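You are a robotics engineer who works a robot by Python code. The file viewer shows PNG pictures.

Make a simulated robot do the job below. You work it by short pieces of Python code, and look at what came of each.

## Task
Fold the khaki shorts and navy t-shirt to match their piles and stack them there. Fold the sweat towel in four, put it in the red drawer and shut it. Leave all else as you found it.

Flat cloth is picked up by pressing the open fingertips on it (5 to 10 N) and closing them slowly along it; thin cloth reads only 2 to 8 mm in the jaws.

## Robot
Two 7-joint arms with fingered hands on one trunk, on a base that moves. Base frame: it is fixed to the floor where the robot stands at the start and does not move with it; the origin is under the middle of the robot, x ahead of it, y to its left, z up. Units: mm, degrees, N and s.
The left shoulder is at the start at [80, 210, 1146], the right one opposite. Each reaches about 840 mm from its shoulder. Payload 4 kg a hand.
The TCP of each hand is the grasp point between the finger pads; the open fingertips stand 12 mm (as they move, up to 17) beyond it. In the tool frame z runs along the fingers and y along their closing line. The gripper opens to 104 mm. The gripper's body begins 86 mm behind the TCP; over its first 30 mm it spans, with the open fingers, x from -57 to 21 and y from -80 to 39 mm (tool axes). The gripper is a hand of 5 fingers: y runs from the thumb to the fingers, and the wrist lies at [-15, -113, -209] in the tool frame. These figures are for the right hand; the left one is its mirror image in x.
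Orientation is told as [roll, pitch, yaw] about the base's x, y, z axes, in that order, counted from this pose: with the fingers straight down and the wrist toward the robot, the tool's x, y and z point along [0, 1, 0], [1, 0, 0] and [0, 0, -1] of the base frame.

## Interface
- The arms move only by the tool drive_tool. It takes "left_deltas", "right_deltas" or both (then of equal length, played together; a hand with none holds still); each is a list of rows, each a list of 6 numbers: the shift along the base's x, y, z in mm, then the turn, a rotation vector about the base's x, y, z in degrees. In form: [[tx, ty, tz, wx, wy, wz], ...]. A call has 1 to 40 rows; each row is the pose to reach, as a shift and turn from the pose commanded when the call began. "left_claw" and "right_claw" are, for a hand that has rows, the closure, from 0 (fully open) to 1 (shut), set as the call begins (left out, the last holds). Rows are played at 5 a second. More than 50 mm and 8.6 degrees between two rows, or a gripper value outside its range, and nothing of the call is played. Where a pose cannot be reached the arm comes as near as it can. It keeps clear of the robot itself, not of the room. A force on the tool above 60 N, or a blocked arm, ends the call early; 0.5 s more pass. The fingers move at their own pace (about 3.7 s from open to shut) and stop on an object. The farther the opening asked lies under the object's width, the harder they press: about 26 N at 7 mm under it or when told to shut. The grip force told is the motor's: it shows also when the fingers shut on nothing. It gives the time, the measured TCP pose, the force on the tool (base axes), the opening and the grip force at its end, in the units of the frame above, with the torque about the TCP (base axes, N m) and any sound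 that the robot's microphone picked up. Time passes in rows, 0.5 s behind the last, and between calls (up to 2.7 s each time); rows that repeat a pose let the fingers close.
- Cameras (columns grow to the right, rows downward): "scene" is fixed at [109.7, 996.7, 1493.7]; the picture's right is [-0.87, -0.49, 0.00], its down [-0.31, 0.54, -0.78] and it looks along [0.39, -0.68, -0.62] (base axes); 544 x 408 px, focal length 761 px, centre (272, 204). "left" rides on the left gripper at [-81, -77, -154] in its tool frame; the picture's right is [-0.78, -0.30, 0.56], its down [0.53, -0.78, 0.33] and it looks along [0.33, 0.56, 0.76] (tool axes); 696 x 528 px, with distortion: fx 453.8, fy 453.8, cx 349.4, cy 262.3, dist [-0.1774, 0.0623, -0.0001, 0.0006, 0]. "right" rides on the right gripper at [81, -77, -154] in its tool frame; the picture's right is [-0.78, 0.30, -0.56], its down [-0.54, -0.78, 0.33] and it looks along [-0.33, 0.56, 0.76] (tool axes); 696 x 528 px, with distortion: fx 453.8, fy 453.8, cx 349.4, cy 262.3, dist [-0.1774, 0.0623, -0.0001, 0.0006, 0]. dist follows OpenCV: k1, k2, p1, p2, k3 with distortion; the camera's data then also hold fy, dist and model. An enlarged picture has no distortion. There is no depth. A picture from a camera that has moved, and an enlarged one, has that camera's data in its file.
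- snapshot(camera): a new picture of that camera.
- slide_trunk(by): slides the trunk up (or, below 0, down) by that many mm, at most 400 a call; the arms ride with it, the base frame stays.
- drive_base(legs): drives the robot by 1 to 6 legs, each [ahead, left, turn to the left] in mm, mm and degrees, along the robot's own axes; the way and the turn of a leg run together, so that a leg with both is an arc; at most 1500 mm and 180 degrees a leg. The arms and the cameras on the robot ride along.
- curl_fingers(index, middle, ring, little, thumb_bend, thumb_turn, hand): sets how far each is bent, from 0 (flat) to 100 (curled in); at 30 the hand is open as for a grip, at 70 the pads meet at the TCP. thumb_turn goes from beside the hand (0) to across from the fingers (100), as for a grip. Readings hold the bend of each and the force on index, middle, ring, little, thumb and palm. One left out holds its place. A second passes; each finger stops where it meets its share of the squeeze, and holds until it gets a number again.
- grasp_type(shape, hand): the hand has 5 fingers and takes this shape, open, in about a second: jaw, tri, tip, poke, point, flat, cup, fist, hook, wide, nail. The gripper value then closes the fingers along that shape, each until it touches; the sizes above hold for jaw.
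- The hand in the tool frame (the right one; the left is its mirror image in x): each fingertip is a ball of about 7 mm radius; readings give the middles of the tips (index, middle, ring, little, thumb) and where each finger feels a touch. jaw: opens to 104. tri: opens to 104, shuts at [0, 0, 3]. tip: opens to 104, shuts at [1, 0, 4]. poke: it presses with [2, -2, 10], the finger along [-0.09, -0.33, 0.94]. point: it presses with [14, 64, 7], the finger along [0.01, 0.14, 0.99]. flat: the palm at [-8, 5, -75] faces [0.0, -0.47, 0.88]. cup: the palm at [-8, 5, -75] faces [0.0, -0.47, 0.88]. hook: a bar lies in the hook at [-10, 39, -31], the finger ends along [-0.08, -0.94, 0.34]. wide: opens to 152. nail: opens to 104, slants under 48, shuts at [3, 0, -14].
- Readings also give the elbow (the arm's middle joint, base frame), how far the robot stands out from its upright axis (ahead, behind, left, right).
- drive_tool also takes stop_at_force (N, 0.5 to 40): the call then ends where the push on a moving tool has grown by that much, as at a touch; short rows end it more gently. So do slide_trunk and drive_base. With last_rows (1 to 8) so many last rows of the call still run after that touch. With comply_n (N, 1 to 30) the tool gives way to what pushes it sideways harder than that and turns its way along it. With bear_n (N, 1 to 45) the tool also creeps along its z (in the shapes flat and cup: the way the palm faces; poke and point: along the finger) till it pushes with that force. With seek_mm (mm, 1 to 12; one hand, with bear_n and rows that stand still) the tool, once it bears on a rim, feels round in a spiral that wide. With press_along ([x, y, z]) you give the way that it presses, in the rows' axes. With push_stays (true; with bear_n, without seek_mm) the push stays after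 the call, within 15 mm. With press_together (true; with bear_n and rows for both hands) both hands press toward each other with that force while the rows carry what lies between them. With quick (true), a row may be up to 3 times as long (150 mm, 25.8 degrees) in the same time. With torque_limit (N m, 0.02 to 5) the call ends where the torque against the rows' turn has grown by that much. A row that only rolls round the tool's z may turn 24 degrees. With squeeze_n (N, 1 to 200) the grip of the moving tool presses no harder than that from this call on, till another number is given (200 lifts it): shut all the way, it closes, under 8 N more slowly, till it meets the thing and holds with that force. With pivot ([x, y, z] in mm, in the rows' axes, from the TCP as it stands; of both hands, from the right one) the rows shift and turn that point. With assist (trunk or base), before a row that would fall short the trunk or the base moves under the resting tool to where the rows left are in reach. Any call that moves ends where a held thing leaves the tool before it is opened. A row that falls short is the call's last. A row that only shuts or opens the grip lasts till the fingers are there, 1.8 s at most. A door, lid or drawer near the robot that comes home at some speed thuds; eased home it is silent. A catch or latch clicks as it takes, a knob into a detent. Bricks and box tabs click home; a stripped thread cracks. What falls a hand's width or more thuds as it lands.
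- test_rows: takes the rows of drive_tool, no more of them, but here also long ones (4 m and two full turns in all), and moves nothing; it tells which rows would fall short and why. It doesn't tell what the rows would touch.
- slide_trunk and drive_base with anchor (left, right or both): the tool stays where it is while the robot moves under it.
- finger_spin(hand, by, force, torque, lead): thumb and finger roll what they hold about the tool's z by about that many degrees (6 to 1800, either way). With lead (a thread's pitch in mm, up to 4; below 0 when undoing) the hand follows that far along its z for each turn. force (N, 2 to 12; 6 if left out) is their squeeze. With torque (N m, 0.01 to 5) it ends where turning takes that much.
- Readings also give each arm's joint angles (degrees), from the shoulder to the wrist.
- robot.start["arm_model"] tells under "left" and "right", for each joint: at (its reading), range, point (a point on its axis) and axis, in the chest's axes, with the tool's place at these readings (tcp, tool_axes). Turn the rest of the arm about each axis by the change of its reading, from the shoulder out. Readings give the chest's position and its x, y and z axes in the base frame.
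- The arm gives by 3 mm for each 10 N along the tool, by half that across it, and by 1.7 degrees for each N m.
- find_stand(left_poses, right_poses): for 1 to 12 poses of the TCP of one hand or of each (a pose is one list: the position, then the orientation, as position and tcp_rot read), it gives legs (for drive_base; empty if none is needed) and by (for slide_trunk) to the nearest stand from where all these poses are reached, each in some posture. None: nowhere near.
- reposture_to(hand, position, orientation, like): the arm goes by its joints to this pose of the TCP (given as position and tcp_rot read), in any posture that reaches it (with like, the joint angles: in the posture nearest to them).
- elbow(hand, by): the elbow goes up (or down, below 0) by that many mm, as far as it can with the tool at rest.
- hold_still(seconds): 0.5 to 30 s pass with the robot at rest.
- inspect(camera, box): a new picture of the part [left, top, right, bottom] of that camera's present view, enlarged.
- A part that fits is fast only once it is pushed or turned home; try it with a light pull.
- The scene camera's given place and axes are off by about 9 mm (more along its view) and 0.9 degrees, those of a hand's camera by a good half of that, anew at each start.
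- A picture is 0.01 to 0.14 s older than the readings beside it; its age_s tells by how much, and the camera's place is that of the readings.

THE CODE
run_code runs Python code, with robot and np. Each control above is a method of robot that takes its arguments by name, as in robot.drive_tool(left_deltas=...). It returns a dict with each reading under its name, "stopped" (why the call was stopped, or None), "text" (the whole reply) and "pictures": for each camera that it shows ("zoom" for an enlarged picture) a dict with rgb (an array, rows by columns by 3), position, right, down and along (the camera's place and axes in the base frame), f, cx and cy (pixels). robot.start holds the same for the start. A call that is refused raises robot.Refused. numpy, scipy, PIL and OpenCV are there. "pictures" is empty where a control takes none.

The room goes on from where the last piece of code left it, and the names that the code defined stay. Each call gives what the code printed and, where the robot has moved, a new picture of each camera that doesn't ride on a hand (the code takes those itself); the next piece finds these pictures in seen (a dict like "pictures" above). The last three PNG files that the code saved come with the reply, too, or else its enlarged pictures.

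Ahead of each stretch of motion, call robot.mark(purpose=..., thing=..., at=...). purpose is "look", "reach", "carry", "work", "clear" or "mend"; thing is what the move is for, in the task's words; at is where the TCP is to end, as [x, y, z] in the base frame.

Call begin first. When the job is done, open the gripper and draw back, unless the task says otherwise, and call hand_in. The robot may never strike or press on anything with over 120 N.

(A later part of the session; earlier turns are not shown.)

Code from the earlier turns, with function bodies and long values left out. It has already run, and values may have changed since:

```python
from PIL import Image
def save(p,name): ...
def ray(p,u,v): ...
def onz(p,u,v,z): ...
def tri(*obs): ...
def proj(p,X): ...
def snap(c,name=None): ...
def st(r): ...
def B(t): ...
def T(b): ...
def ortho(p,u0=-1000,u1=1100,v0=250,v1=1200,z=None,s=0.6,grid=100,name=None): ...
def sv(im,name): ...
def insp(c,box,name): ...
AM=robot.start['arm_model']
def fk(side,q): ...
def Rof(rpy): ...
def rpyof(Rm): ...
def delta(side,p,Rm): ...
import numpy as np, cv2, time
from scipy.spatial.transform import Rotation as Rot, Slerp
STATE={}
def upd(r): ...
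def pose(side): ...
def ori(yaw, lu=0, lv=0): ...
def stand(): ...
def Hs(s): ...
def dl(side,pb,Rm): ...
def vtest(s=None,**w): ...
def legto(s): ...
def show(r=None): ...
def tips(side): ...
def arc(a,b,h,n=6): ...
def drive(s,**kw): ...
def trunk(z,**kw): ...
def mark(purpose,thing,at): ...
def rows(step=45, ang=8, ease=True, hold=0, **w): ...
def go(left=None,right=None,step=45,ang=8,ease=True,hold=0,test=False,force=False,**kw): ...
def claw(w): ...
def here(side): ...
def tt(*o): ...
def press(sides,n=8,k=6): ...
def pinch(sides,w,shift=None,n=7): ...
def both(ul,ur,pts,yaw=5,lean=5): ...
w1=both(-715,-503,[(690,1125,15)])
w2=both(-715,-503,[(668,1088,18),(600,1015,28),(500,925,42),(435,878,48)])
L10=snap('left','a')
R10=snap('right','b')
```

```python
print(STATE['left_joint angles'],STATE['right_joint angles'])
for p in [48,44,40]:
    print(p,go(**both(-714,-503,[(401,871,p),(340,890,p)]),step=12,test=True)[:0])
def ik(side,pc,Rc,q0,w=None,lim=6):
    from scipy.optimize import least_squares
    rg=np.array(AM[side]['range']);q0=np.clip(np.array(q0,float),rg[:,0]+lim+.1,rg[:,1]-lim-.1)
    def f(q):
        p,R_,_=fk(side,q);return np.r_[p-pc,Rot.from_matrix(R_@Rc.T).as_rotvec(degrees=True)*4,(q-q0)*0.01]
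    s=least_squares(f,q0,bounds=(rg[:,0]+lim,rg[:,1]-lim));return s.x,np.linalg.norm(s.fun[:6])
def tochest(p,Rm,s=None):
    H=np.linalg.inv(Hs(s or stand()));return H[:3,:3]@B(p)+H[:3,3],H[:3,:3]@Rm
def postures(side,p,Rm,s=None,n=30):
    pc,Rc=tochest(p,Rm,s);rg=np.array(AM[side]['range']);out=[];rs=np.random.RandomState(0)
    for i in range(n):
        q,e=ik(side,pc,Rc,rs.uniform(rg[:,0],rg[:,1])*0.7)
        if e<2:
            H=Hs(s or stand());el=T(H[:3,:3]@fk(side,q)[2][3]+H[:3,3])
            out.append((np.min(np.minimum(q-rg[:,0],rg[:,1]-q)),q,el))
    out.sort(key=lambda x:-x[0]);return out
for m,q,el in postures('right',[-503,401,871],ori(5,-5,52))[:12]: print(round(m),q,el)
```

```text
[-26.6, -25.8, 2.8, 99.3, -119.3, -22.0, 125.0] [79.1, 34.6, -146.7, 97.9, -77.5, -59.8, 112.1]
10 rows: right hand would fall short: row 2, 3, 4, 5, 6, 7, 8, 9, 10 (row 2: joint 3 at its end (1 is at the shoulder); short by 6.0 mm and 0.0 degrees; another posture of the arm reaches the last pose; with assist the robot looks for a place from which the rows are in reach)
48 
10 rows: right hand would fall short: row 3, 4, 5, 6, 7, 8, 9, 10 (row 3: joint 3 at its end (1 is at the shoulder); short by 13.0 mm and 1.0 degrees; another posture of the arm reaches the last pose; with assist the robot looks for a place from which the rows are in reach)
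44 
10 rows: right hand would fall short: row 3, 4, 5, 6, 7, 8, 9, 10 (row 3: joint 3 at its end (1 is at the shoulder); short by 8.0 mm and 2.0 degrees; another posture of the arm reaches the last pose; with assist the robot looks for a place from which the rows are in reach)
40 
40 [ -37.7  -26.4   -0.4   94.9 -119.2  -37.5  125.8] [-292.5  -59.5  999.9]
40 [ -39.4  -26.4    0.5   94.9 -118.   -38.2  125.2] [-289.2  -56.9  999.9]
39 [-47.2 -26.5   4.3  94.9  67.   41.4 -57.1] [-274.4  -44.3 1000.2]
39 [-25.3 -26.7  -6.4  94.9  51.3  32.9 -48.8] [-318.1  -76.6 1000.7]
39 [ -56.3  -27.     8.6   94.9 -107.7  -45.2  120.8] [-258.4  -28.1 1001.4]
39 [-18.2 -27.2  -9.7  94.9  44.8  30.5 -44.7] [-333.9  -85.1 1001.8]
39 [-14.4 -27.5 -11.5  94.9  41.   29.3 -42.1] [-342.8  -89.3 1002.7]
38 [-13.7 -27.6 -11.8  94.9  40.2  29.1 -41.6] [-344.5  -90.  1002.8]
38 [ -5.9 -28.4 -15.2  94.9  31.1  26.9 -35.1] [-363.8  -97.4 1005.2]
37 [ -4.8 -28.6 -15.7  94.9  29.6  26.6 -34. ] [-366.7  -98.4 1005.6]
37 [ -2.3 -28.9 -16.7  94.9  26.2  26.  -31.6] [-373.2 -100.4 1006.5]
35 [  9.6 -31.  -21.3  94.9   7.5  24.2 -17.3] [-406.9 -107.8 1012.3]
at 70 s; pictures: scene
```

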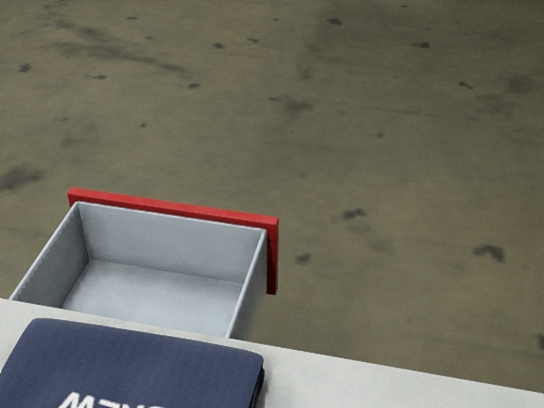

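```python
mark('carry','khaki shorts',[-714,400,878])
s=stand();drive((s[0],s[1]-35,s[2],s[3]))
mark('clear','khaki shorts',[-714,330,885])
pl,pr=here('left'),here('right')
r=go(left=[(pl+[0,3,2],None)],right=[(pr+[0,3,2],None)],ease=False,hold=4,left_claw=claw(26),right_claw=claw(26))
s=stand();drive((s[0],s[1]-70,s[2],s[3]))
L11=snap('left','a');R11=snap('right','b')
```

```text
t 71.9 stopped None stand [-596.2  -49.    -0.7 1260.1]
  left p [-715.2  398.7  878.9] z [0.08, 0.74, -0.67] y [0.05, 0.66, 0.75] F [-2.9 -1.6  0.7] w 0.0 g 26.6 ff [0.1, 0.0, 0.0, 0.0, 0.0, 0.0] elbow [-874.3  -98.   999. ]
  right p [-503.6  398.5  879.1] z [-0.08, 0.74, -0.67] y [-0.05, 0.66, 0.75] F [ 0.8 -1.1  1.9] w 0.0 g 26.5 ff [0.0, 0.0, 0.1, 0.0, 0.0, 0.1] elbow [-204.    51.3 1023. ]
rows 5 wall 25
t 73.3 stopped None stand [-596.2  -49.    -0.7 1260.1]
  left p [-715.4  402.1  880.8] z [0.08, 0.74, -0.67] y [0.05, 0.66, 0.75] F [-2.9 -2.5 -2.1] w 27.8 g 0.0 ff [0.0, 0.0, 0.0, 0.0, 0.0, 0.1] elbow [-871.8  -96.7  998. ]
  right p [-503.6  401.9  881.1] z [-0.07, 0.74, -0.67] y [-0.05, 0.66, 0.75] F [ 1.9 -1.3  0.5] w 28.1 g 0.0 ff [0.0, 0.1, 0.0, 0.1, 0.0, 0.0] elbow [-204.6   52.6 1022. ]
  > left joints allow a turn about the tool's z of: [120.0, -140.0]
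  > right joints allow a turn about the tool's z of: [220.0, -120.0]
t 75.9 stopped None stand [-597.3 -114.7   -0.5 1260.1]
  left p [-714.5  331.1  881. ] z [0.08, 0.74, -0.67] y [0.05, 0.66, 0.75] F [-3.  -1.2  0.6] w 27.4 g 0.1 ff [0.0, 0.1, 0.0, 0.0, 0.0, 0.1] elbow [-872.1 -167.9  998. ]
  right p [-502.8  330.6  881.3] z [-0.08, 0.74, -0.67] y [-0.05, 0.66, 0.75] F [ 2.4 -1.   0. ] w 27.4 g 0.1 ff [0.0, 0.1, 0.0, 0.1, 0.0, 0.1] elbow [-204.   -18.9 1022. ]
at 76 s; pictures: scene, a.png, b.png
```

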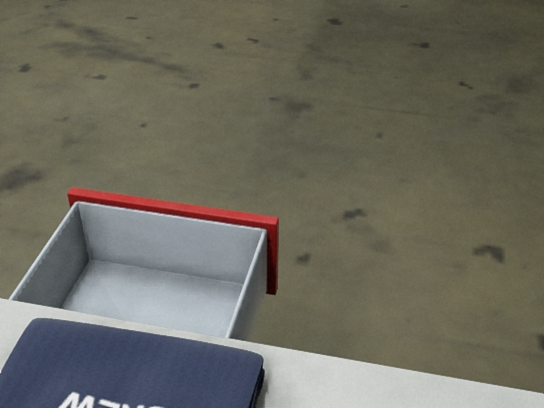

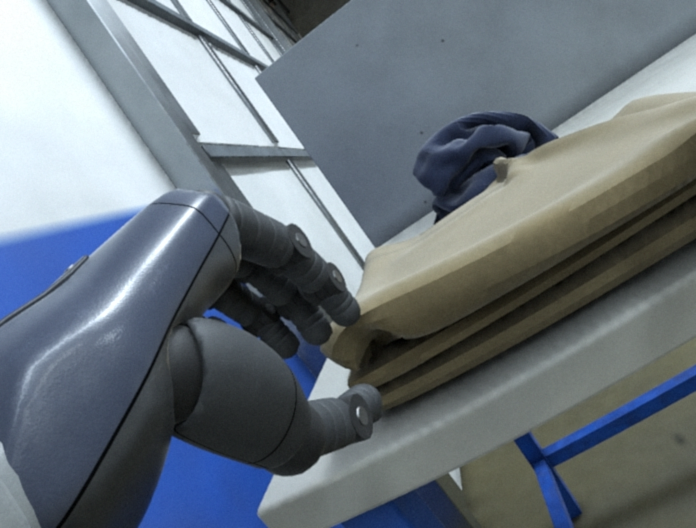

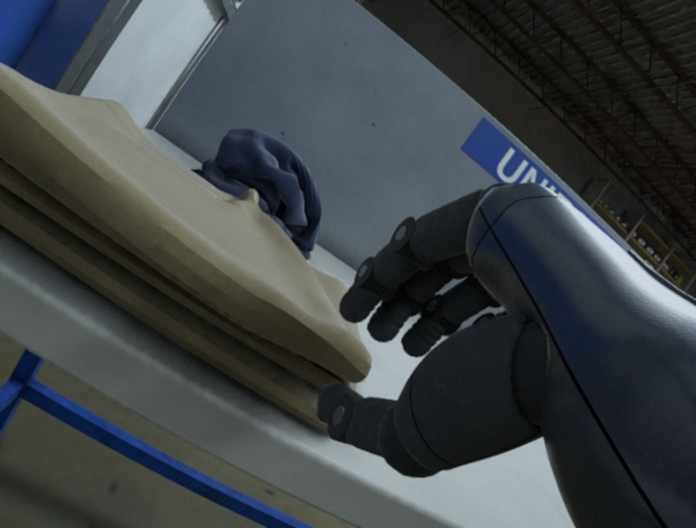

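```python
print('stretcher',tt((L11,541,463),(R11,18,385)))
def camrel(side,p):
    p0,Rm=pose(side)
    return Rm.T@(p['position']-p0),Rm.T@np.c_[p['right'],p['down'],p['along']]
CR={'left':camrel('left',L11),'right':camrel('right',R11)}
def cam(side,p,Rm):
    o,A=CR[side];A=Rm@A
    return dict(position=B(p)+Rm@o,right=A[:,0],down=A[:,1],along=A[:,2],f=453.8,cx=349.4,cy=262.3,dist=L11['dist'])
MASK=np.array([(0,320),(90,250),(160,187),(225,187),(338,228),(362,310),(420,495),(420,528),(0,528)],np.float32)
def vis(side,p,Rm,pts):
    c=cam(side,p,Rm);X=np.array([B(x) for x in pts]);px=proj(c,X);out=[]
    for (u,v),x in zip(px,X):
        d=x-c['position'];front=d@c['along']>0.6*np.linalg.norm(d)
        uu=u if side=='left' else 696-u
        s='' if front and 0<=u<696 and 0<=v<528 else 'OUT'
        if not s and cv2.pointPolygonTest(MASK,(float(uu),float(v)),False)>=0: s='HID'
        out.append(f'({u:.0f},{v:.0f}){s}')
    return ' '.join(out)
pts=[(-752,380,860),(-470,380,860),(-752,655,860),(-470,655,860),(-700,1050,900),(-460,1000,860),(-570,750,830)]
for p,o in [((-760,480,1120),ori(0,0,0)),((-760,480,1150),ori(10,0,-10)),((-780,500,1150),ori(0,0,-5))]: print('L',vis('left',p,o,pts))
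for p,o in [((-450,480,1120),ori(0,0,0)),((-450,480,1150),ori(10,0,-10)),((-400,500,1150),ori(20,0,0))]: print('R',vis('right',p,o,pts))
```

```text
stretcher (array([-793.2, 1135.9,  148.3]), [0.6, 0.6])
L (577,509) (1147,351)OUT (442,245) (683,85) (349,21) (509,-53)OUT (548,107)
L (548,452) (992,362)OUT (453,195) (723,62)OUT (376,-69)OUT (567,-146)OUT (577,61)
L (601,488) (1110,336)OUT (461,237) (698,80)OUT (353,3) (516,-72)OUT (560,97)
R (-524,342)OUT (106,502) (3,77) (245,239) (245,-64)OUT (349,74) (200,142)
R (-156,223)OUT (124,433) (104,49) (293,225) (346,-69)OUT (428,78) (270,127)
R (-317,153)OUT (10,441) (82,63) (239,256) (330,7) (393,146) (231,164)
at 76 s; pictures: none, as the robot has not moved
```

```python
mark('reach','navy t-shirt',[-600,780,900])
r=go(left=[([-720,335,960],ori(-5,5,35)),([-740,450,1120],ori(-5,0,0))],right=[([-500,335,960],ori(5,-5,35)),([-480,450,1120],ori(5,0,0))],left_claw=claw(60),right_claw=claw(60))
L12=snap('left','a');R12=snap('right','b')
sv(np.hstack([ortho(L12,-850,-350,330,780,z=855,s=1.2,grid=50),ortho(R12,-850,-350,330,780,z=855,s=1.2,grid=50)]),'o1')
print(STATE['left_joint angles'],STATE['right_joint angles'])
```

```text
rows 8 wall 4
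t 79.5 stopped None stand [-597.3 -114.4   -0.5 1260. ]
  left p [-739.9  450.8 1119.9] z [0.0, 0.0, -1.0] y [0.09, 1.0, 0.0] F [-0.6  0.4 -1.4] w 59.3 g 0.2 ff [0.1, 0.0, 0.1, 0.0, 0.1, 0.0] elbow [-701.   180.9 1080. ]
  right p [-478.5  450.5 1119.1] z [0.0, 0.0, -1.0] y [-0.09, 1.0, 0.0] F [ 0.5 -2.3 -0.1] w 58.2 g 0.0 ff [0.0, 0.1, 0.1, 0.1, 0.0, 0.0] elbow [-230.1  202.1 1179. ]
  > left joints allow a turn about the tool's z of: [30.0, -120.0]
  > right joints allow a turn about the tool's z of: [120.0, -120.0]
[-23.4, 56.8, 24.1, 94.1, -19.9, -107.8, -14.7] [28.7, 76.2, -60.4, 92.0, 47.7, -92.9, 41.9]
at 80 s; pictures: scene, a.png, b.png, o1.png
```

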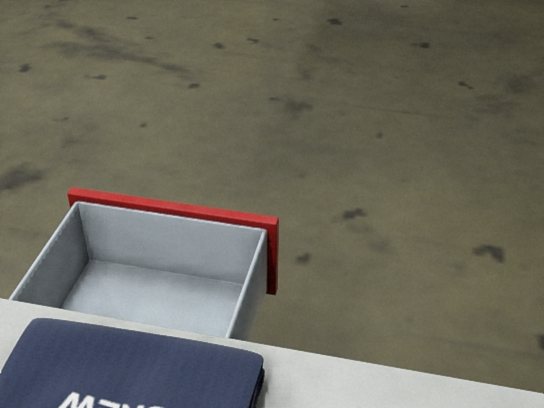

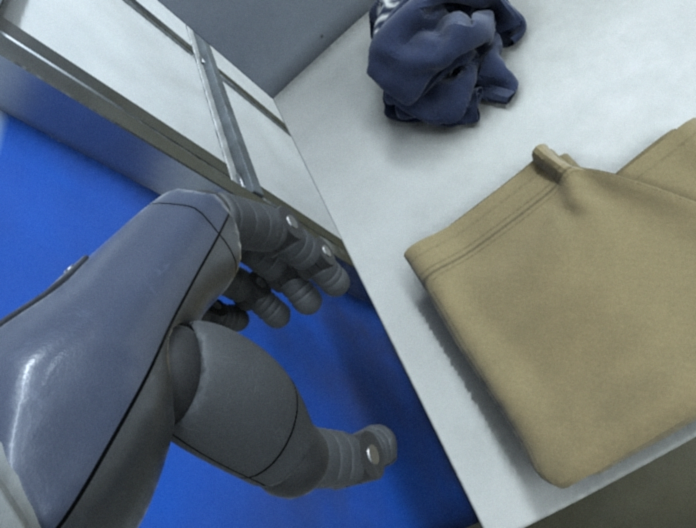

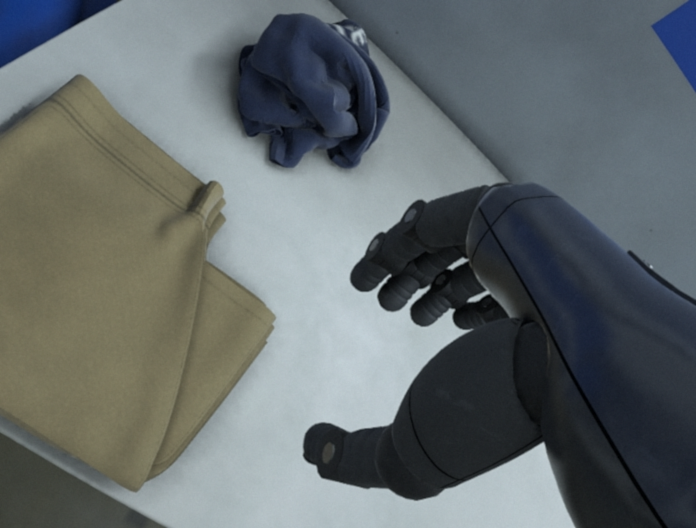

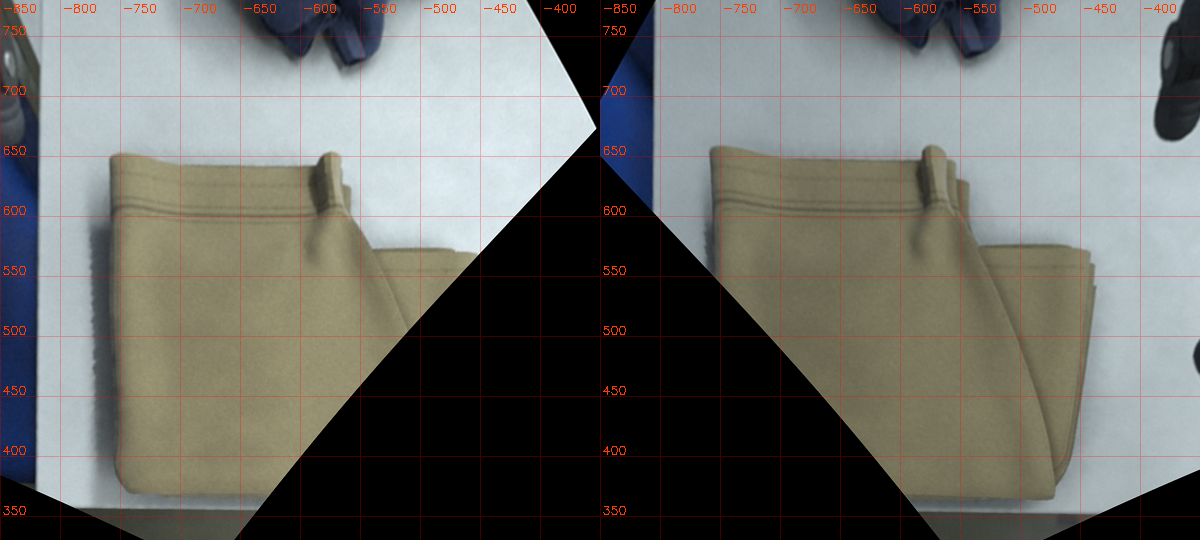

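```python
def inspP(side,pts,name,m=12):
    p0,Rm=pose(side);c=cam(side,T(p0),Rm);px=proj(c,[B(x) for x in pts])
    l,t=px.min(0)-m;r_,b=px.max(0)+m
    box=[int(max(0,l)),int(max(0,t)),int(min(696,r_)),int(min(528,b))]
    return insp(side,box,name)
def box3(u0,u1,v0,v1,z0,z1): return [(u,v,z) for u in(u0,u1) for v in(v0,v1) for z in(z0,z1)]
TB=box3(-690,-470,750,1000,825,930)
Za=inspP('right',TB,'z0',0)
drive((-480,230,0,1260))
print(vis('left',here('left'),pose('left')[1],TB));print(vis('right',here('right'),pose('right')[1],TB))
L13=snap('left','a');R13=snap('right','b')
```

```text
t 82.6 stopped None stand [-474.2  225.8   -0.9 1260. ]
  left p [-615.3  792.1 1119.2] z [0.0, 0.0, -1.0] y [0.09, 1.0, 0.0] F [-0.8  0.6  0.8] w 59.3 g 0.1 ff [0.0, 0.0, 0.0, 0.0, 0.0, 0.1] elbow [-578.7  520.9 1080. ]
  right p [-354.3  790.7 1118.7] z [0.0, -0.0, -1.0] y [-0.09, 1.0, -0.0] F [ 0.2 -1.2 -1.2] w 58.2 g 0.0 ff [0.0, 0.0, 0.0, 0.0, 0.0, 0.0] elbow [-107.5  539.8 1179. ]
(479,482) (434,491) (375,285) (323,256)HID (690,353) (701,325)OUT (524,169) (495,114)
(-259,207)OUT (-501,93)OUT (34,57) (36,-23)OUT (39,370) (37,349) (194,183) (226,132)
at 83 s; pictures: scene, z0.png, a.png, b.png
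```

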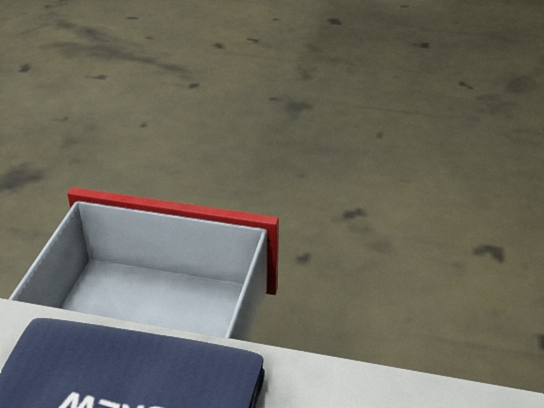

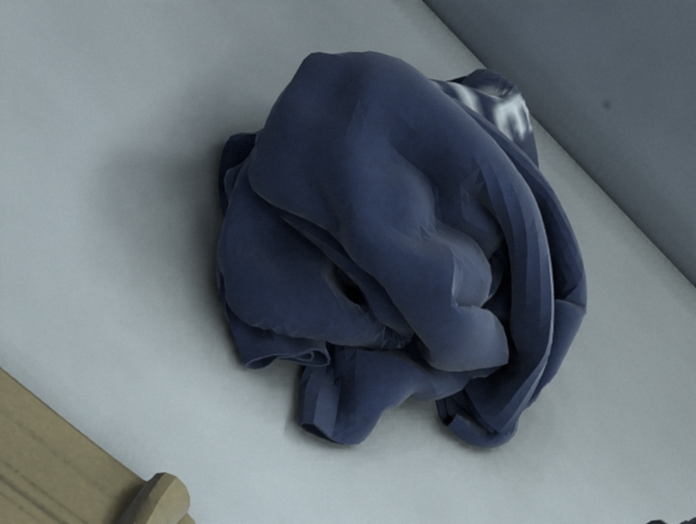

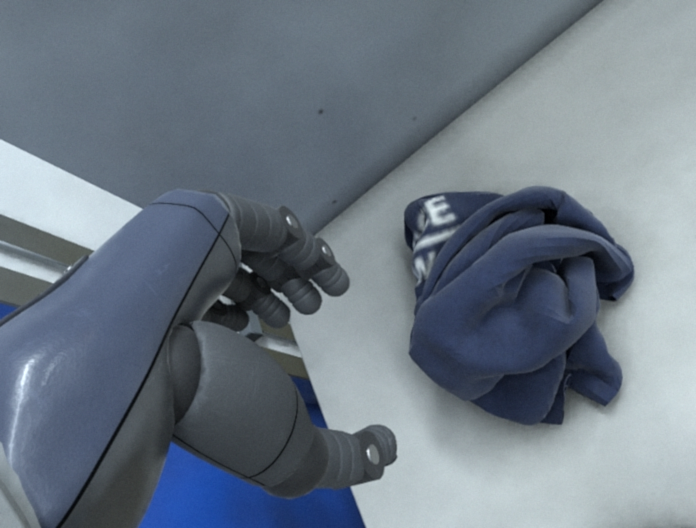

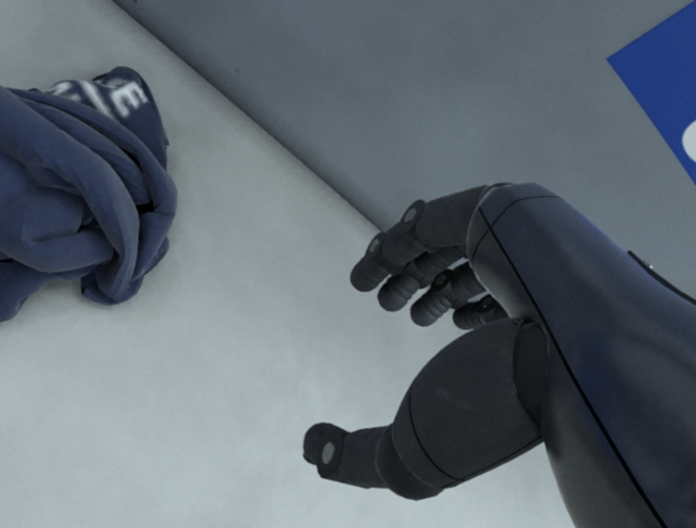

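```python
def bright(p,name,g=None,lo=1,hi=None,up=1):
    a=np.asarray(p['rgb']).astype(float);m=(a[...,2]>a[...,0]*1.25)&(a.sum(2)<400)
    top=np.percentile(a[m].max(1),99) if m.sum()>200 else 200
    a=np.clip(a/(hi or top*1.1),0,1)**0.9*255
    im=Image.fromarray(a.astype('uint8'))
    if up!=1: im=im.resize((int(im.width*up),int(im.height*up)),Image.LANCZOS)
    im.save(name+'.png')
Zl=insp('left',[390,170,650,440],'z0');bright(Zl,'z0',up=1.5)
Zr=insp('right',[0,50,220,340],'z1');bright(Zr,'z1',up=1.5)
bright(Za,'z2',up=1.5)
```

```text
at 83 s; pictures: z0.png, z1.png, z2.png
```

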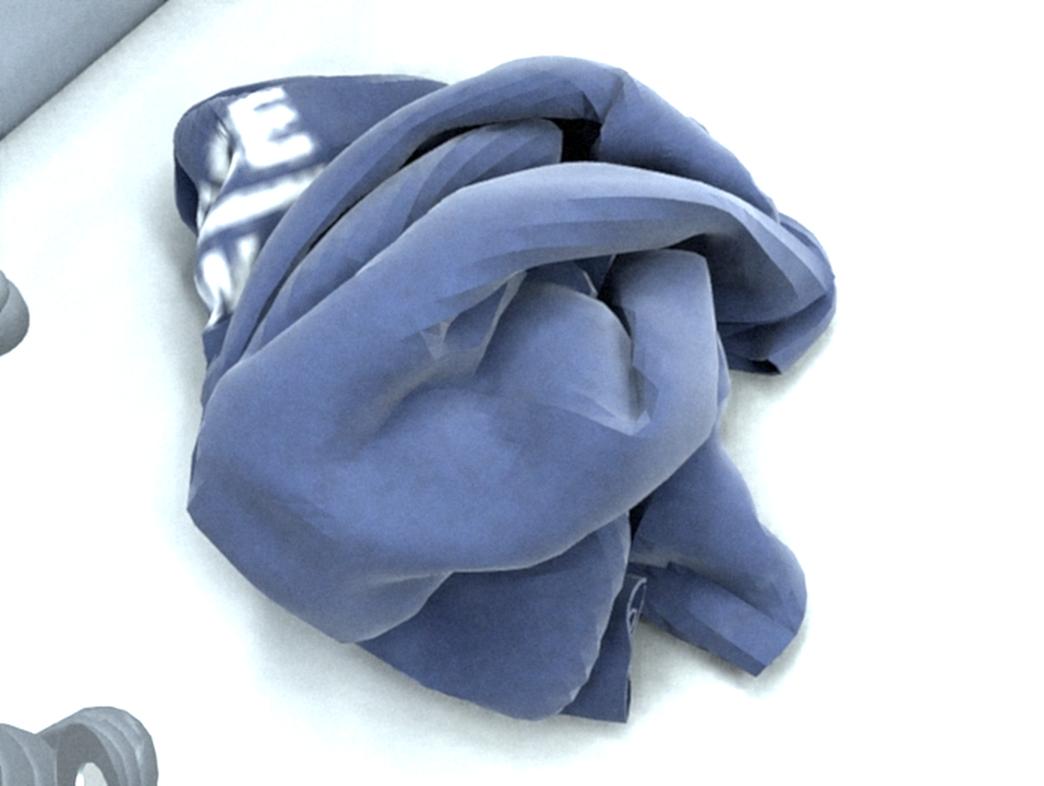

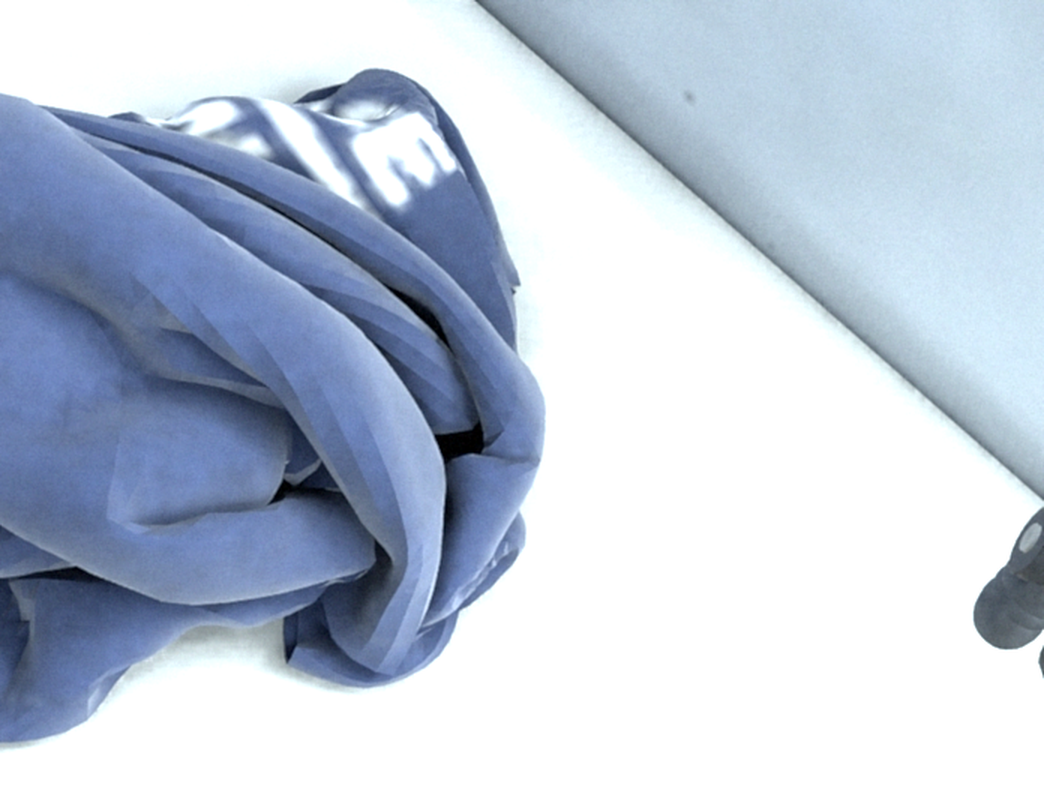

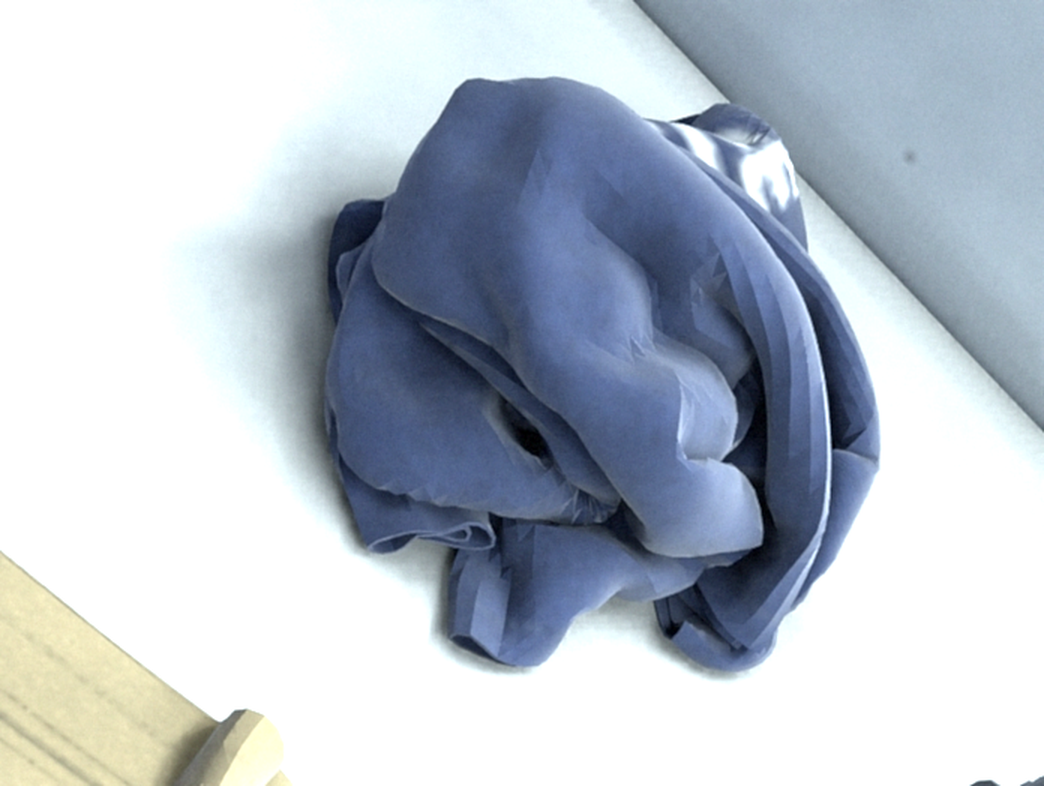

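```python
k=1/1.5
for n,a,b in [('tipL',(762,673),(452,637)),('bulge',(805,600),(540,665)),('other open L',(627,722),(370,552)),('other open R',(645,578),(495,545)),('top lobe',(708,255),(762,545)),('right open',(780,373),(670,637)),('root',(640,560),(497,520))]:
    print(n,tt((Zl,a[0]*k,a[1]*k),(Za,b[0]*k,b[1]*k)))
sv(ortho(Zl,-700,-400,680,980,z=835,s=3,grid=25),'o1')
```

```text
tipL (array([-548.3,  749.6,  835.7]), [3.7, 3.7])
bulge (array([-522.2,  759.4,  843.5]), [7.2, 7.2])
other open L (array([-588.3,  755.6,  836. ]), [4.7, 4.7])
other open R (array([-557.3,  786.1,  847.5]), [4.5, 4.5])
top lobe (array([-481.9,  849.8,  876.4]), [5.0, 5.0])
right open (array([-485.8,  818.9,  838.3]), [4.9, 4.9])
root (array([-558.5,  790.5,  852.8]), [0.9, 0.9])
at 83 s; pictures: o1.png
```

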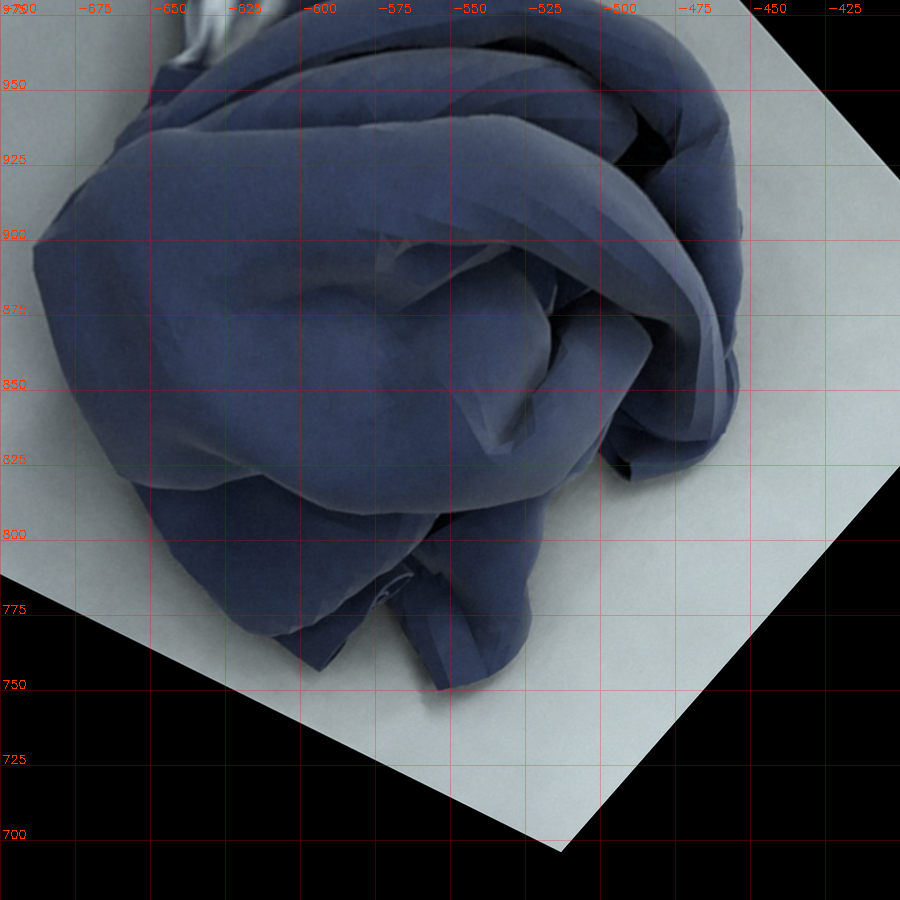

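```python
mark('reach','navy t-shirt',[-544,764,836])
OG=ori(-75,0,20)
r=go(left=[([-560,730,960],ori(-60,0,18)),([-544,750,875],OG)],right=[([-300,720,1110],ori(35,0,0)),([-260,680,1100],ori(55,0,0))],left_claw=claw(52))
print(tips('left'))
L14=snap('left','a');R14=snap('right','b')
def marks(p,pts,name,r=5):
    im=np.ascontiguousarray(np.asarray(p['rgb']).astype('uint8')).copy()
    for i,(u,v) in enumerate(proj(p,[B(x) for x in pts])):
        if np.isfinite(u) and abs(u)<5000 and abs(v)<5000:
            cv2.circle(im,(int(u),int(v)),r,(255,0,0),1);cv2.putText(im,str(i),(int(u)+6,int(v)),0,0.4,(255,255,0),1)
    sv(im,name)
tp=tips('left')+[0,14,-39]
marks(L14,tp,'a');marks(R14,tp,'b')
```

```text
rows 11 wall 3
t 86.0 stopped None stand [-474.1  226.    -0.9 1259.8]
  left p [-544.4  748.4  875.5] z [-0.0, 0.34, -0.94] y [0.97, 0.25, 0.09] F [-1.1 -0.4  1.6] w 51.8 g 0.0 ff [0.0, 0.0, 0.1, 0.0, 0.0, 0.0] elbow [-644.7  377.1  971. ]
  right p [-261.2  679.3 1100.2] z [-0.0, 0.0, -1.0] y [-0.82, 0.57, 0.01] F [ 1.8 -0.3  0.7] w 58.2 g 0.0 ff [0.0, 0.2, 0.0, 0.0, 0.1, 0.0] elbow [ -35.6  428.2 1117. ]
  > left joints allow a turn about the tool's z of: [160.0, -250.0]
  > right joints allow a turn about the tool's z of: [150.0, -130.0]
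[[-510.9  752.1  873.4]
 [-515.9  768.2  877.6]
 [-518.3  782.3  887.7]
 [-520.2  792.4  904.3]
 [-576.9  741.7  869.3]]
at 86 s; pictures: scene, a.png, b.png
```

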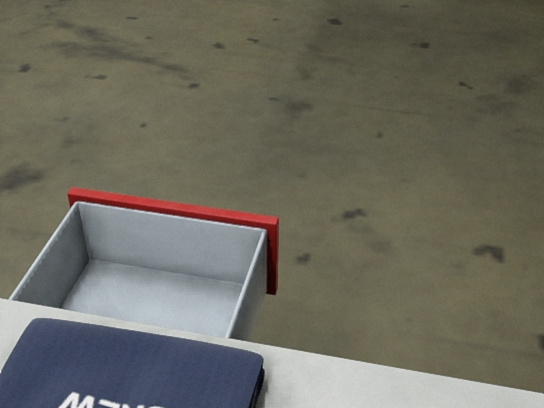

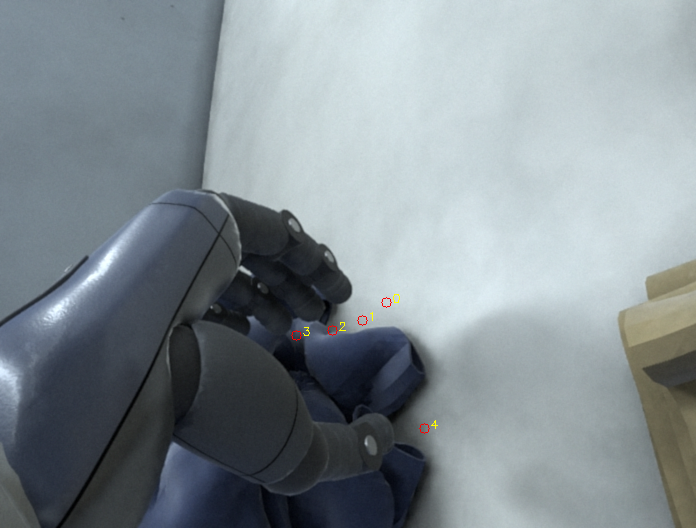

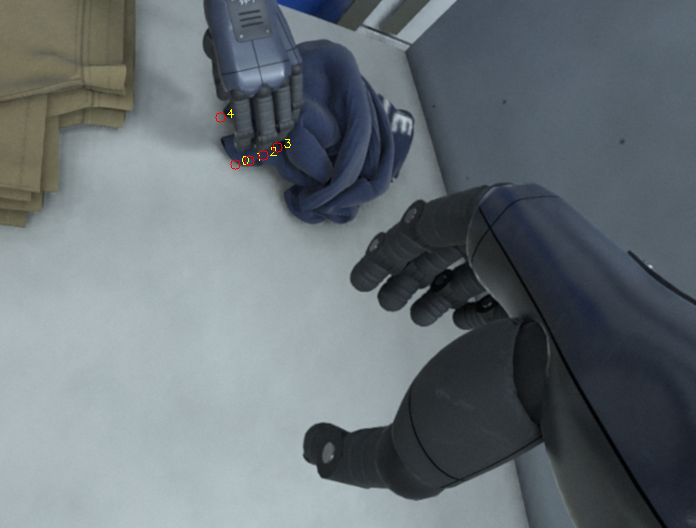

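```python
r=go(left=[([-545,768,837],OG)],step=20)
r=go(left=[(None,None)],hold=9,left_claw=1)
L14=snap('left','a');print(tips('left'))
```

```text
rows 4 wall 16
t 87.2 stopped None stand [-474.1  226.    -0.9 1259.6]
  left p [-544.5  768.4  836.7] z [-0.0, 0.34, -0.94] y [0.97, 0.24, 0.09] F [-1.7 -1.3  0.7] w 51.8 g 0.1 ff [0.1, 0.0, 0.1, 0.0, 0.1, 0.1] elbow [-640.1  385.   973. ]
  right p [-260.9  679.3 1100.5] z [-0.0, 0.0, -1.0] y [-0.82, 0.57, 0.01] F [ 1.7 -0.3  0.7] w 58.2 g 0.1 ff [0.0, 0.1, 0.0, 0.1, 0.0, 0.0] elbow [ -35.6  428.2 1118. ]
  > left joints allow a turn about the tool's z of: [130.0, -240.0]
rows 10 wall 92
t 92.0 stopped None stand [-474.1  226.    -0.9 1259.6]
  left p [-544.5  768.4  837. ] z [-0.0, 0.34, -0.94] y [0.97, 0.24, 0.09] F [-1.8 -1.2  0.8] w 0.0 g 25.5 ff [0.0, 0.0, 0.0, 0.1, 0.0, 0.0] elbow [-640.1  385.   973. ]
  right p [-260.9  679.3 1100.4] z [-0.0, 0.0, -1.0] y [-0.82, 0.57, 0.01] F [ 1.8 -0.3  0.8] w 58.2 g 0.1 ff [0.0, 0.1, 0.0, 0.0, 0.1, 0.0] elbow [ -35.6  428.2 1117. ]
  > left joints allow a turn about the tool's z of: [130.0, -240.0]
[[-542.3  763.9  831.2]
 [-547.4  777.7  835.9]
 [-552.2  794.2  846.3]
 [-553.4  803.4  862.4]
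 [-543.7  769.1  836.5]]
at 92 s; pictures: scene, a.png
```

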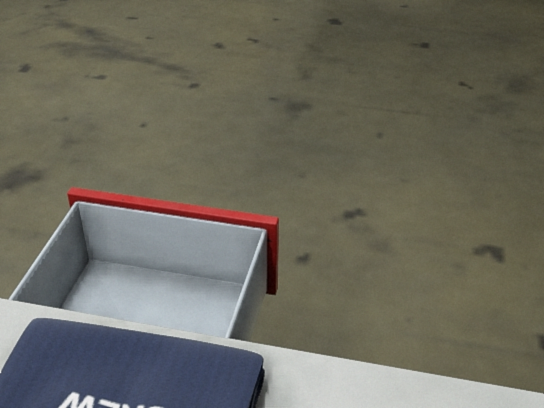

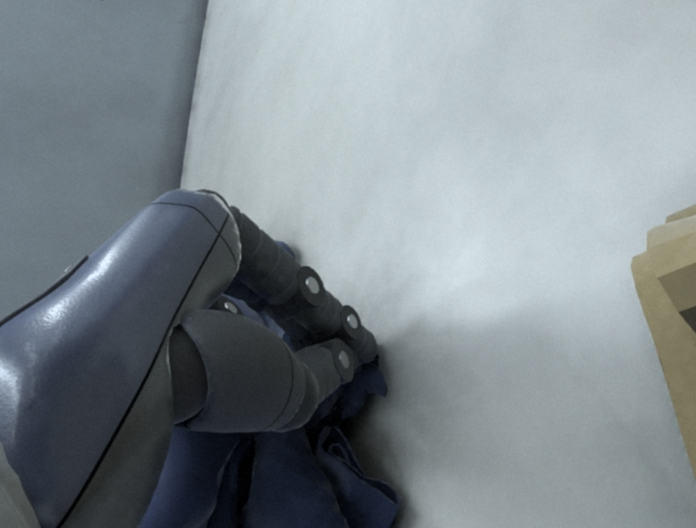

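```python
Zl=insp('left',[270,280,450,480],'z0');bright(Zl,'z0',up=1.2)
Zr=insp('right',[190,80,330,230],'z1');bright(Zr,'z1',up=1.2);print(STATE['left_fingertips'],STATE['left_bend'])
```

```text
[[-6.6, 0.6, 3.9], [8.8, -0.6, 4.2], [28.5, -0.3, 0.2], [42.5, 2.2, -11.8], [0.3, 0.9, 0.7]] [70.0, 72.0, 72.0, 72.0, 72.0, 100.0]
at 92 s; pictures: z0.png, z1.png
```

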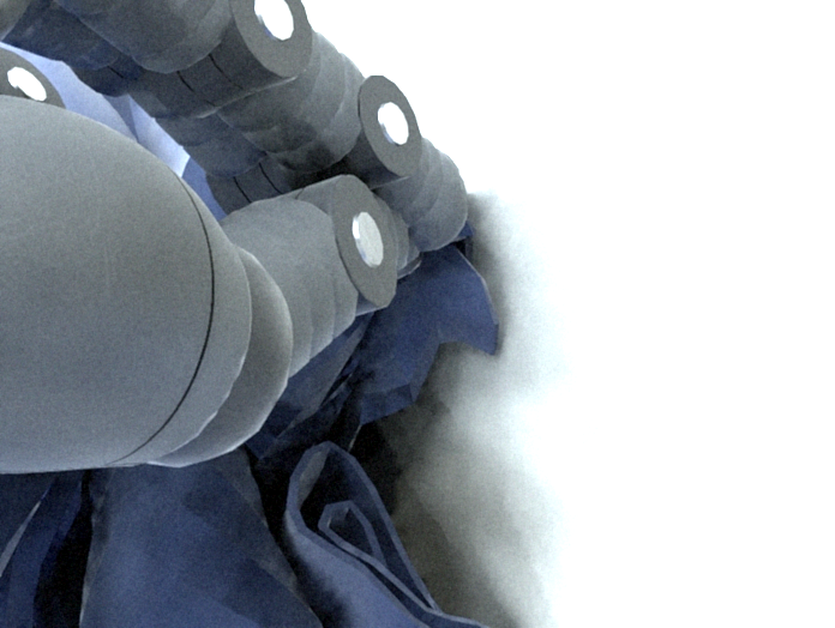

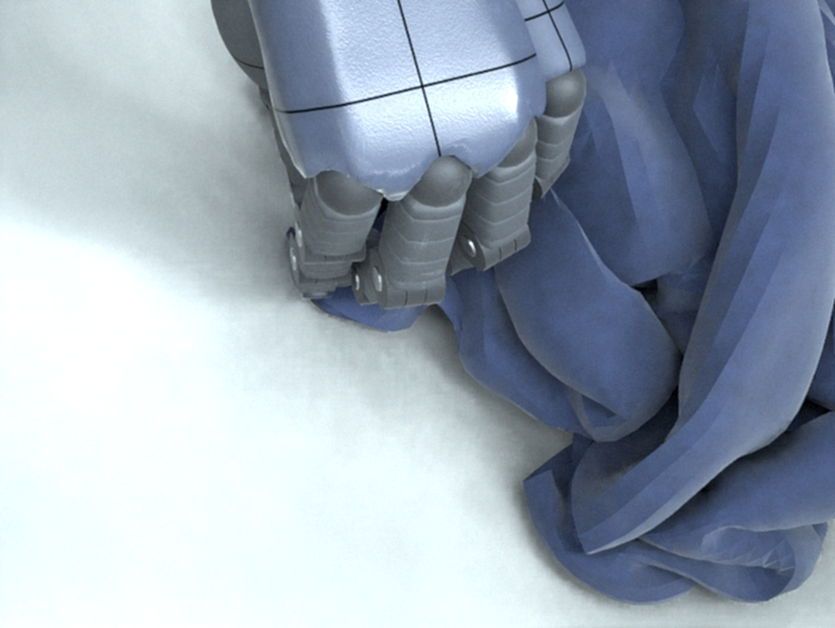

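```python
def grip(yaw,tilt=0,pitch=1.0):
    # tilt: fingers point toward the left of the closing axis (seen from above); pitch: toward the finger side
    a=np.radians(yaw);y=np.array([-np.sin(a),np.cos(a)]);l=np.array([-y[1],y[0]]);d=l*tilt+y*pitch
    return ori(yaw,d[0],d[1])
def held(side):
    f=np.array(STATE[side+'_fingertips']);print(side,'tip gap index/middle to thumb',np.round(f[:2,1]-f[4,1],1))
mark('mend','navy t-shirt',[-544,768,832])
OG=grip(-75,12,1.5)
r=go(left=[([-544,764,856],OG),([-544,764,856],OG)],step=12,hold=5,left_claw=claw(40))
L14=snap('left','a')
tp=tips('left')+[0,4,-22];print(tp);marks(L14,tp,'a')
```

```text
rows 7 wall 24
t 93.4 stopped None stand [-474.1  226.    -0.9 1259.6]
  left p [-544.8  764.2  855.7] z [-0.03, 0.21, -0.98] y [0.97, 0.25, 0.03] F [-1.4  0.4 -0.9] w 40.0 g 0.0 ff [0.1, 0.1, 0.0, 0.1, 0.0, 0.0] elbow [-632.4  413.   984. ]
  right p [-260.9  679.3 1100.4] z [-0.0, 0.0, -1.0] y [-0.82, 0.57, 0.01] F [ 1.7 -0.5  0.8] w 58.2 g 0.1 ff [0.1, 0.1, 0.0, 0.0, 0.0, 0.0] elbow [ -35.6  428.2 1117. ]
  > left joints allow a turn about the tool's z of: [120.0, -230.0]
[[-517.2  771.2  829.6]
 [-522.4  785.8  832.2]
 [-525.7  801.5  840.1]
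 [-526.4  814.7  855.8]
 [-572.4  761.7  830.1]]
at 93 s; pictures: scene, a.png
```

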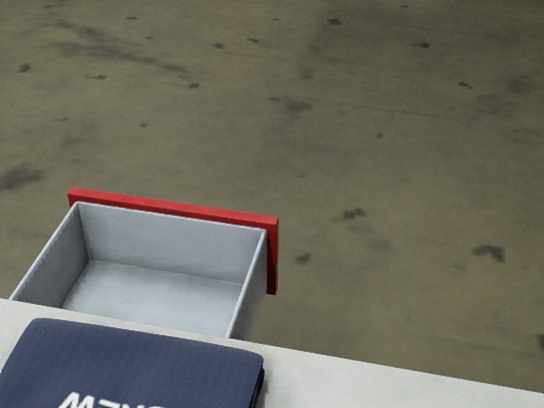

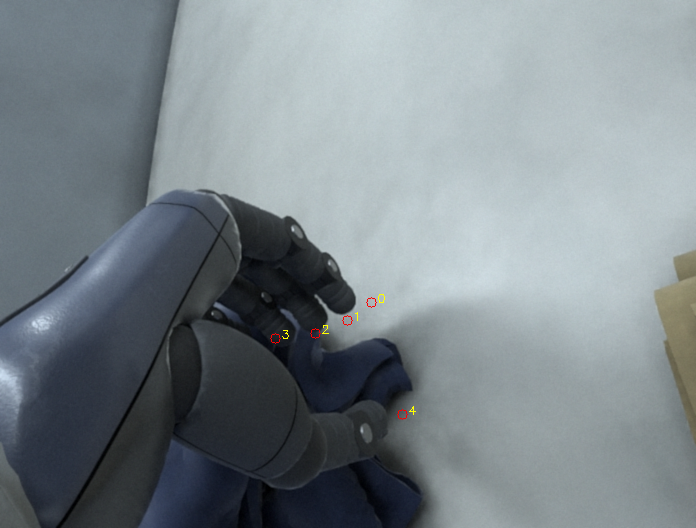

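```python
r=go(left=[([-549,774,836],OG)],step=15)
r=press(['left'],8,5)
r=pinch(['left'],40,n=8);held('left')
Zl=insp('left',[270,280,450,480],'z0');bright(Zl,'z0',up=1)
```

```text
rows 2 wall 14
t 94.2 stopped None stand [-474.1  226.    -0.9 1259.6]
  left p [-548.6  774.   835.9] z [-0.03, 0.21, -0.98] y [0.97, 0.25, 0.03] F [-0.7  1.2  2.3] w 40.0 g 0.1 ff [0.0, 0.1, 0.0, 0.0, 0.0, 0.0] elbow [-632.8  418.4  986. ]
  right p [-261.   679.4 1100.4] z [-0.0, 0.0, -1.0] y [-0.82, 0.57, 0.01] F [ 1.7 -0.5  0.7] w 58.2 g 0.1 ff [0.0, 0.1, 0.0, 0.0, 0.0, 0.0] elbow [ -35.6  428.2 1117. ]
  > left joints allow a turn about the tool's z of: [120.0, -220.0]
t 95.8 stopped None stand [-474.1  225.9   -0.9 1259.7]
  left p [-548.2  773.3  833.4] z [-0.03, 0.21, -0.98] y [0.97, 0.25, 0.02] F [-2.1 -1.7  8.8] w 39.1 g 0.1 ff [0.0, 0.0, 0.0, 0.0, 7.7, 0.0] elbow [-633.1  417.4  986. ]
  right p [-260.9  678.5 1100.6] z [-0.0, 0.01, -1.0] y [-0.82, 0.57, 0.01] F [ 1.7 -0.4  0.8] w 58.2 g 0.0 ff [0.0, 0.0, 0.0, 0.0, 0.1, 0.0] elbow [ -35.6  428.2 1117. ]
  > left joints allow a turn about the tool's z of: [120.0, -220.0]
wall 87
t 100.0 stopped None stand [-474.   226.    -0.9 1259.6]
  left p [-547.8  774.   833.8] z [-0.03, 0.21, -0.98] y [0.97, 0.25, 0.03] F [-0.9 -2.5  7.6] w 0.0 g 26.3 ff [3.5, 0.1, 0.0, 0.0, 0.5, 0.0] elbow [-633.8  418.7  986. ]
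  right p [-260.7  678.7 1100.7] z [-0.0, 0.0, -1.0] y [-0.82, 0.57, 0.01] F [ 1.7 -0.9  0.1] w 58.2 g 0.1 ff [0.1, 0.0, 0.1, 0.0, 0.0, 0.0] elbow [ -35.3  429.2 1118. ]
  > left joints allow a turn about the tool's z of: [120.0, -220.0]
left tip gap index/middle to thumb [15.9 16. ]
at 100 s; pictures: scene, z0.png
```

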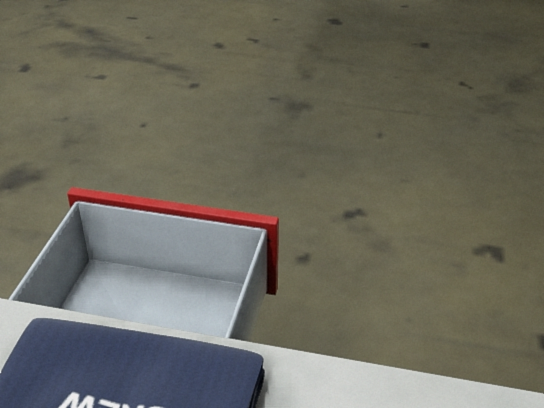

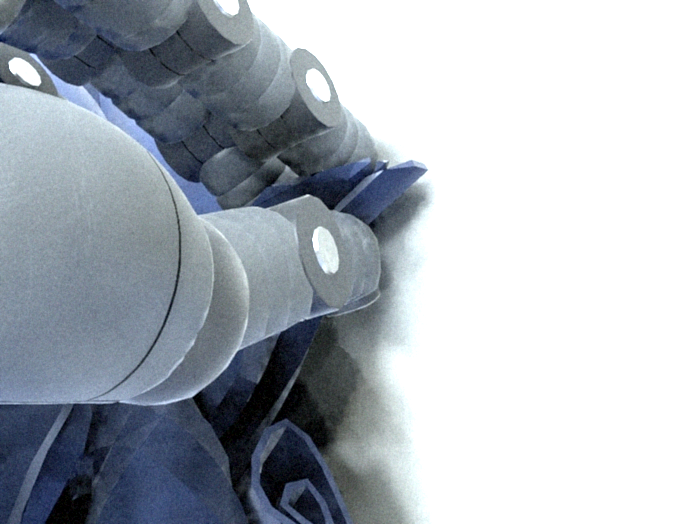

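```python
def hori(yaw,pitch,roll=0):
    # yaw about z, then fingers raised by pitch from straight down toward the finger side, roll about the tool z
    a=np.radians(yaw);Rm=ori(yaw,-np.sin(a)*pitch,np.cos(a)*pitch)
    return Rm@Rot.from_euler('z',roll,degrees=True).as_matrix()
def vismargin(side,p,Rm,pts):
    c=cam(side,p,Rm);X=np.array([B(x) for x in pts]);d=X-c['position']
    if np.any(d@c['along']<0.55*np.linalg.norm(d,axis=1)): return -999
    px=proj(c,X);m=min(px[:,0].min(),696-px[:,0].max(),px[:,1].min(),528-px[:,1].max())
    for u,v in px:
        m=min(m,-cv2.pointPolygonTest(MASK,(float(u if side=='left' else 696-u),float(v)),True))
    return m
def lookfind(side,p,pts,yaws,pitches,rolls=(0,),n=5):
    o=[(vismargin(side,p,hori(y,pi,ro),pts),y,pi,ro) for y in yaws for pi in pitches for ro in rolls]
    o.sort(reverse=True);return o[:n]
pts=[(-230+du,760+dv,z) for z in(830,1000,1200,1400,1680) for du,dv in((0,0),)]+[(-280,660,1100),(-180,860,1100)]
for p in [(250,500,1300),(300,560,1350),(300,500,1400)]:
    print(p,lookfind('right',p,pts,range(40,130,5),range(0,70,5),(-20,0,20)))
```

```text
(250, 500, 1300) [(54.85394725464581, 55, 45, -20), (np.float64(53.58225801744243), 50, 50, -20), (47.77113265961422, 55, 50, -20), (np.float64(47.59116794894973), 65, 55, 0), (45.08660382944657, 55, 55, -20)]
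(300, 560, 1350) [(np.float64(61.6576825246845), 60, 45, -20), (np.float64(61.52366218728952), 60, 50, -20), (np.float64(51.602700443606864), 70, 55, 0), (50.16525941266563, 65, 55, -20), (48.26239166290464, 75, 50, 0)]
(300, 500, 1400) [(np.float64(64.6154810962397), 65, 50, 0), (61.90938942435613, 55, 45, -20), (np.float64(61.72477700345107), 55, 40, -20), (np.float64(58.18990228629082), 50, 45, -20), (55.717974718032416, 70, 50, 0)]
at 100 s; pictures: none, as the robot has not moved
```

```python
mark('carry','navy t-shirt',[-230,770,1700])
Lw=[([-540,780,900],OG),([-520,800,1150],hori(-60,20)),([-560,800,1350],hori(-45,45)),([-584,796,1510],hori(-35,65))]
Rw=[([-230,660,1110],ori(57)),([-150,600,1150],hori(60,20)),([-90,550,1190],hori(63,38)),([-54,526,1210],hori(65,50))]
go(left=Lw,right=Rw,test=True)
r=go(left=Lw,right=Rw,step=42);held('left')
R15=snap('right','b');bright(R15,'b',hi=200,up=1.5)
```

```text
17 rows: every row is in reach
rows 18 wall 107
t 104.7 stopped None stand [-474.1  226.    -0.9 1260.3]
  left p [-584.2  796.  1505.5] z [0.52, 0.74, -0.42] y [0.24, 0.35, 0.91] F [-3.4  0.8 -2.8] w 0.0 g 25.9 ff [0.0, 0.0, 0.0, 0.0, 0.0, 0.0] elbow [-576.7  584.2 1237. ]
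  right p [ -54.4  526.7 1210.5] z [-0.69, 0.32, -0.65] y [-0.59, 0.28, 0.76] F [ 0.8 -2.2 -0.9] w 58.2 g 0.0 ff [0.1, 0.0, 0.0, 0.0, 0.1, 0.0] elbow [ -24.1  284.2 1082. ]
  > left joints allow a turn about the tool's z of: [100.0, -90.0]
  > right joints allow a turn about the tool's z of: [190.0, -20.0]
left tip gap index/middle to thumb [14.5 12.9]
at 105 s; pictures: scene, b.png
```

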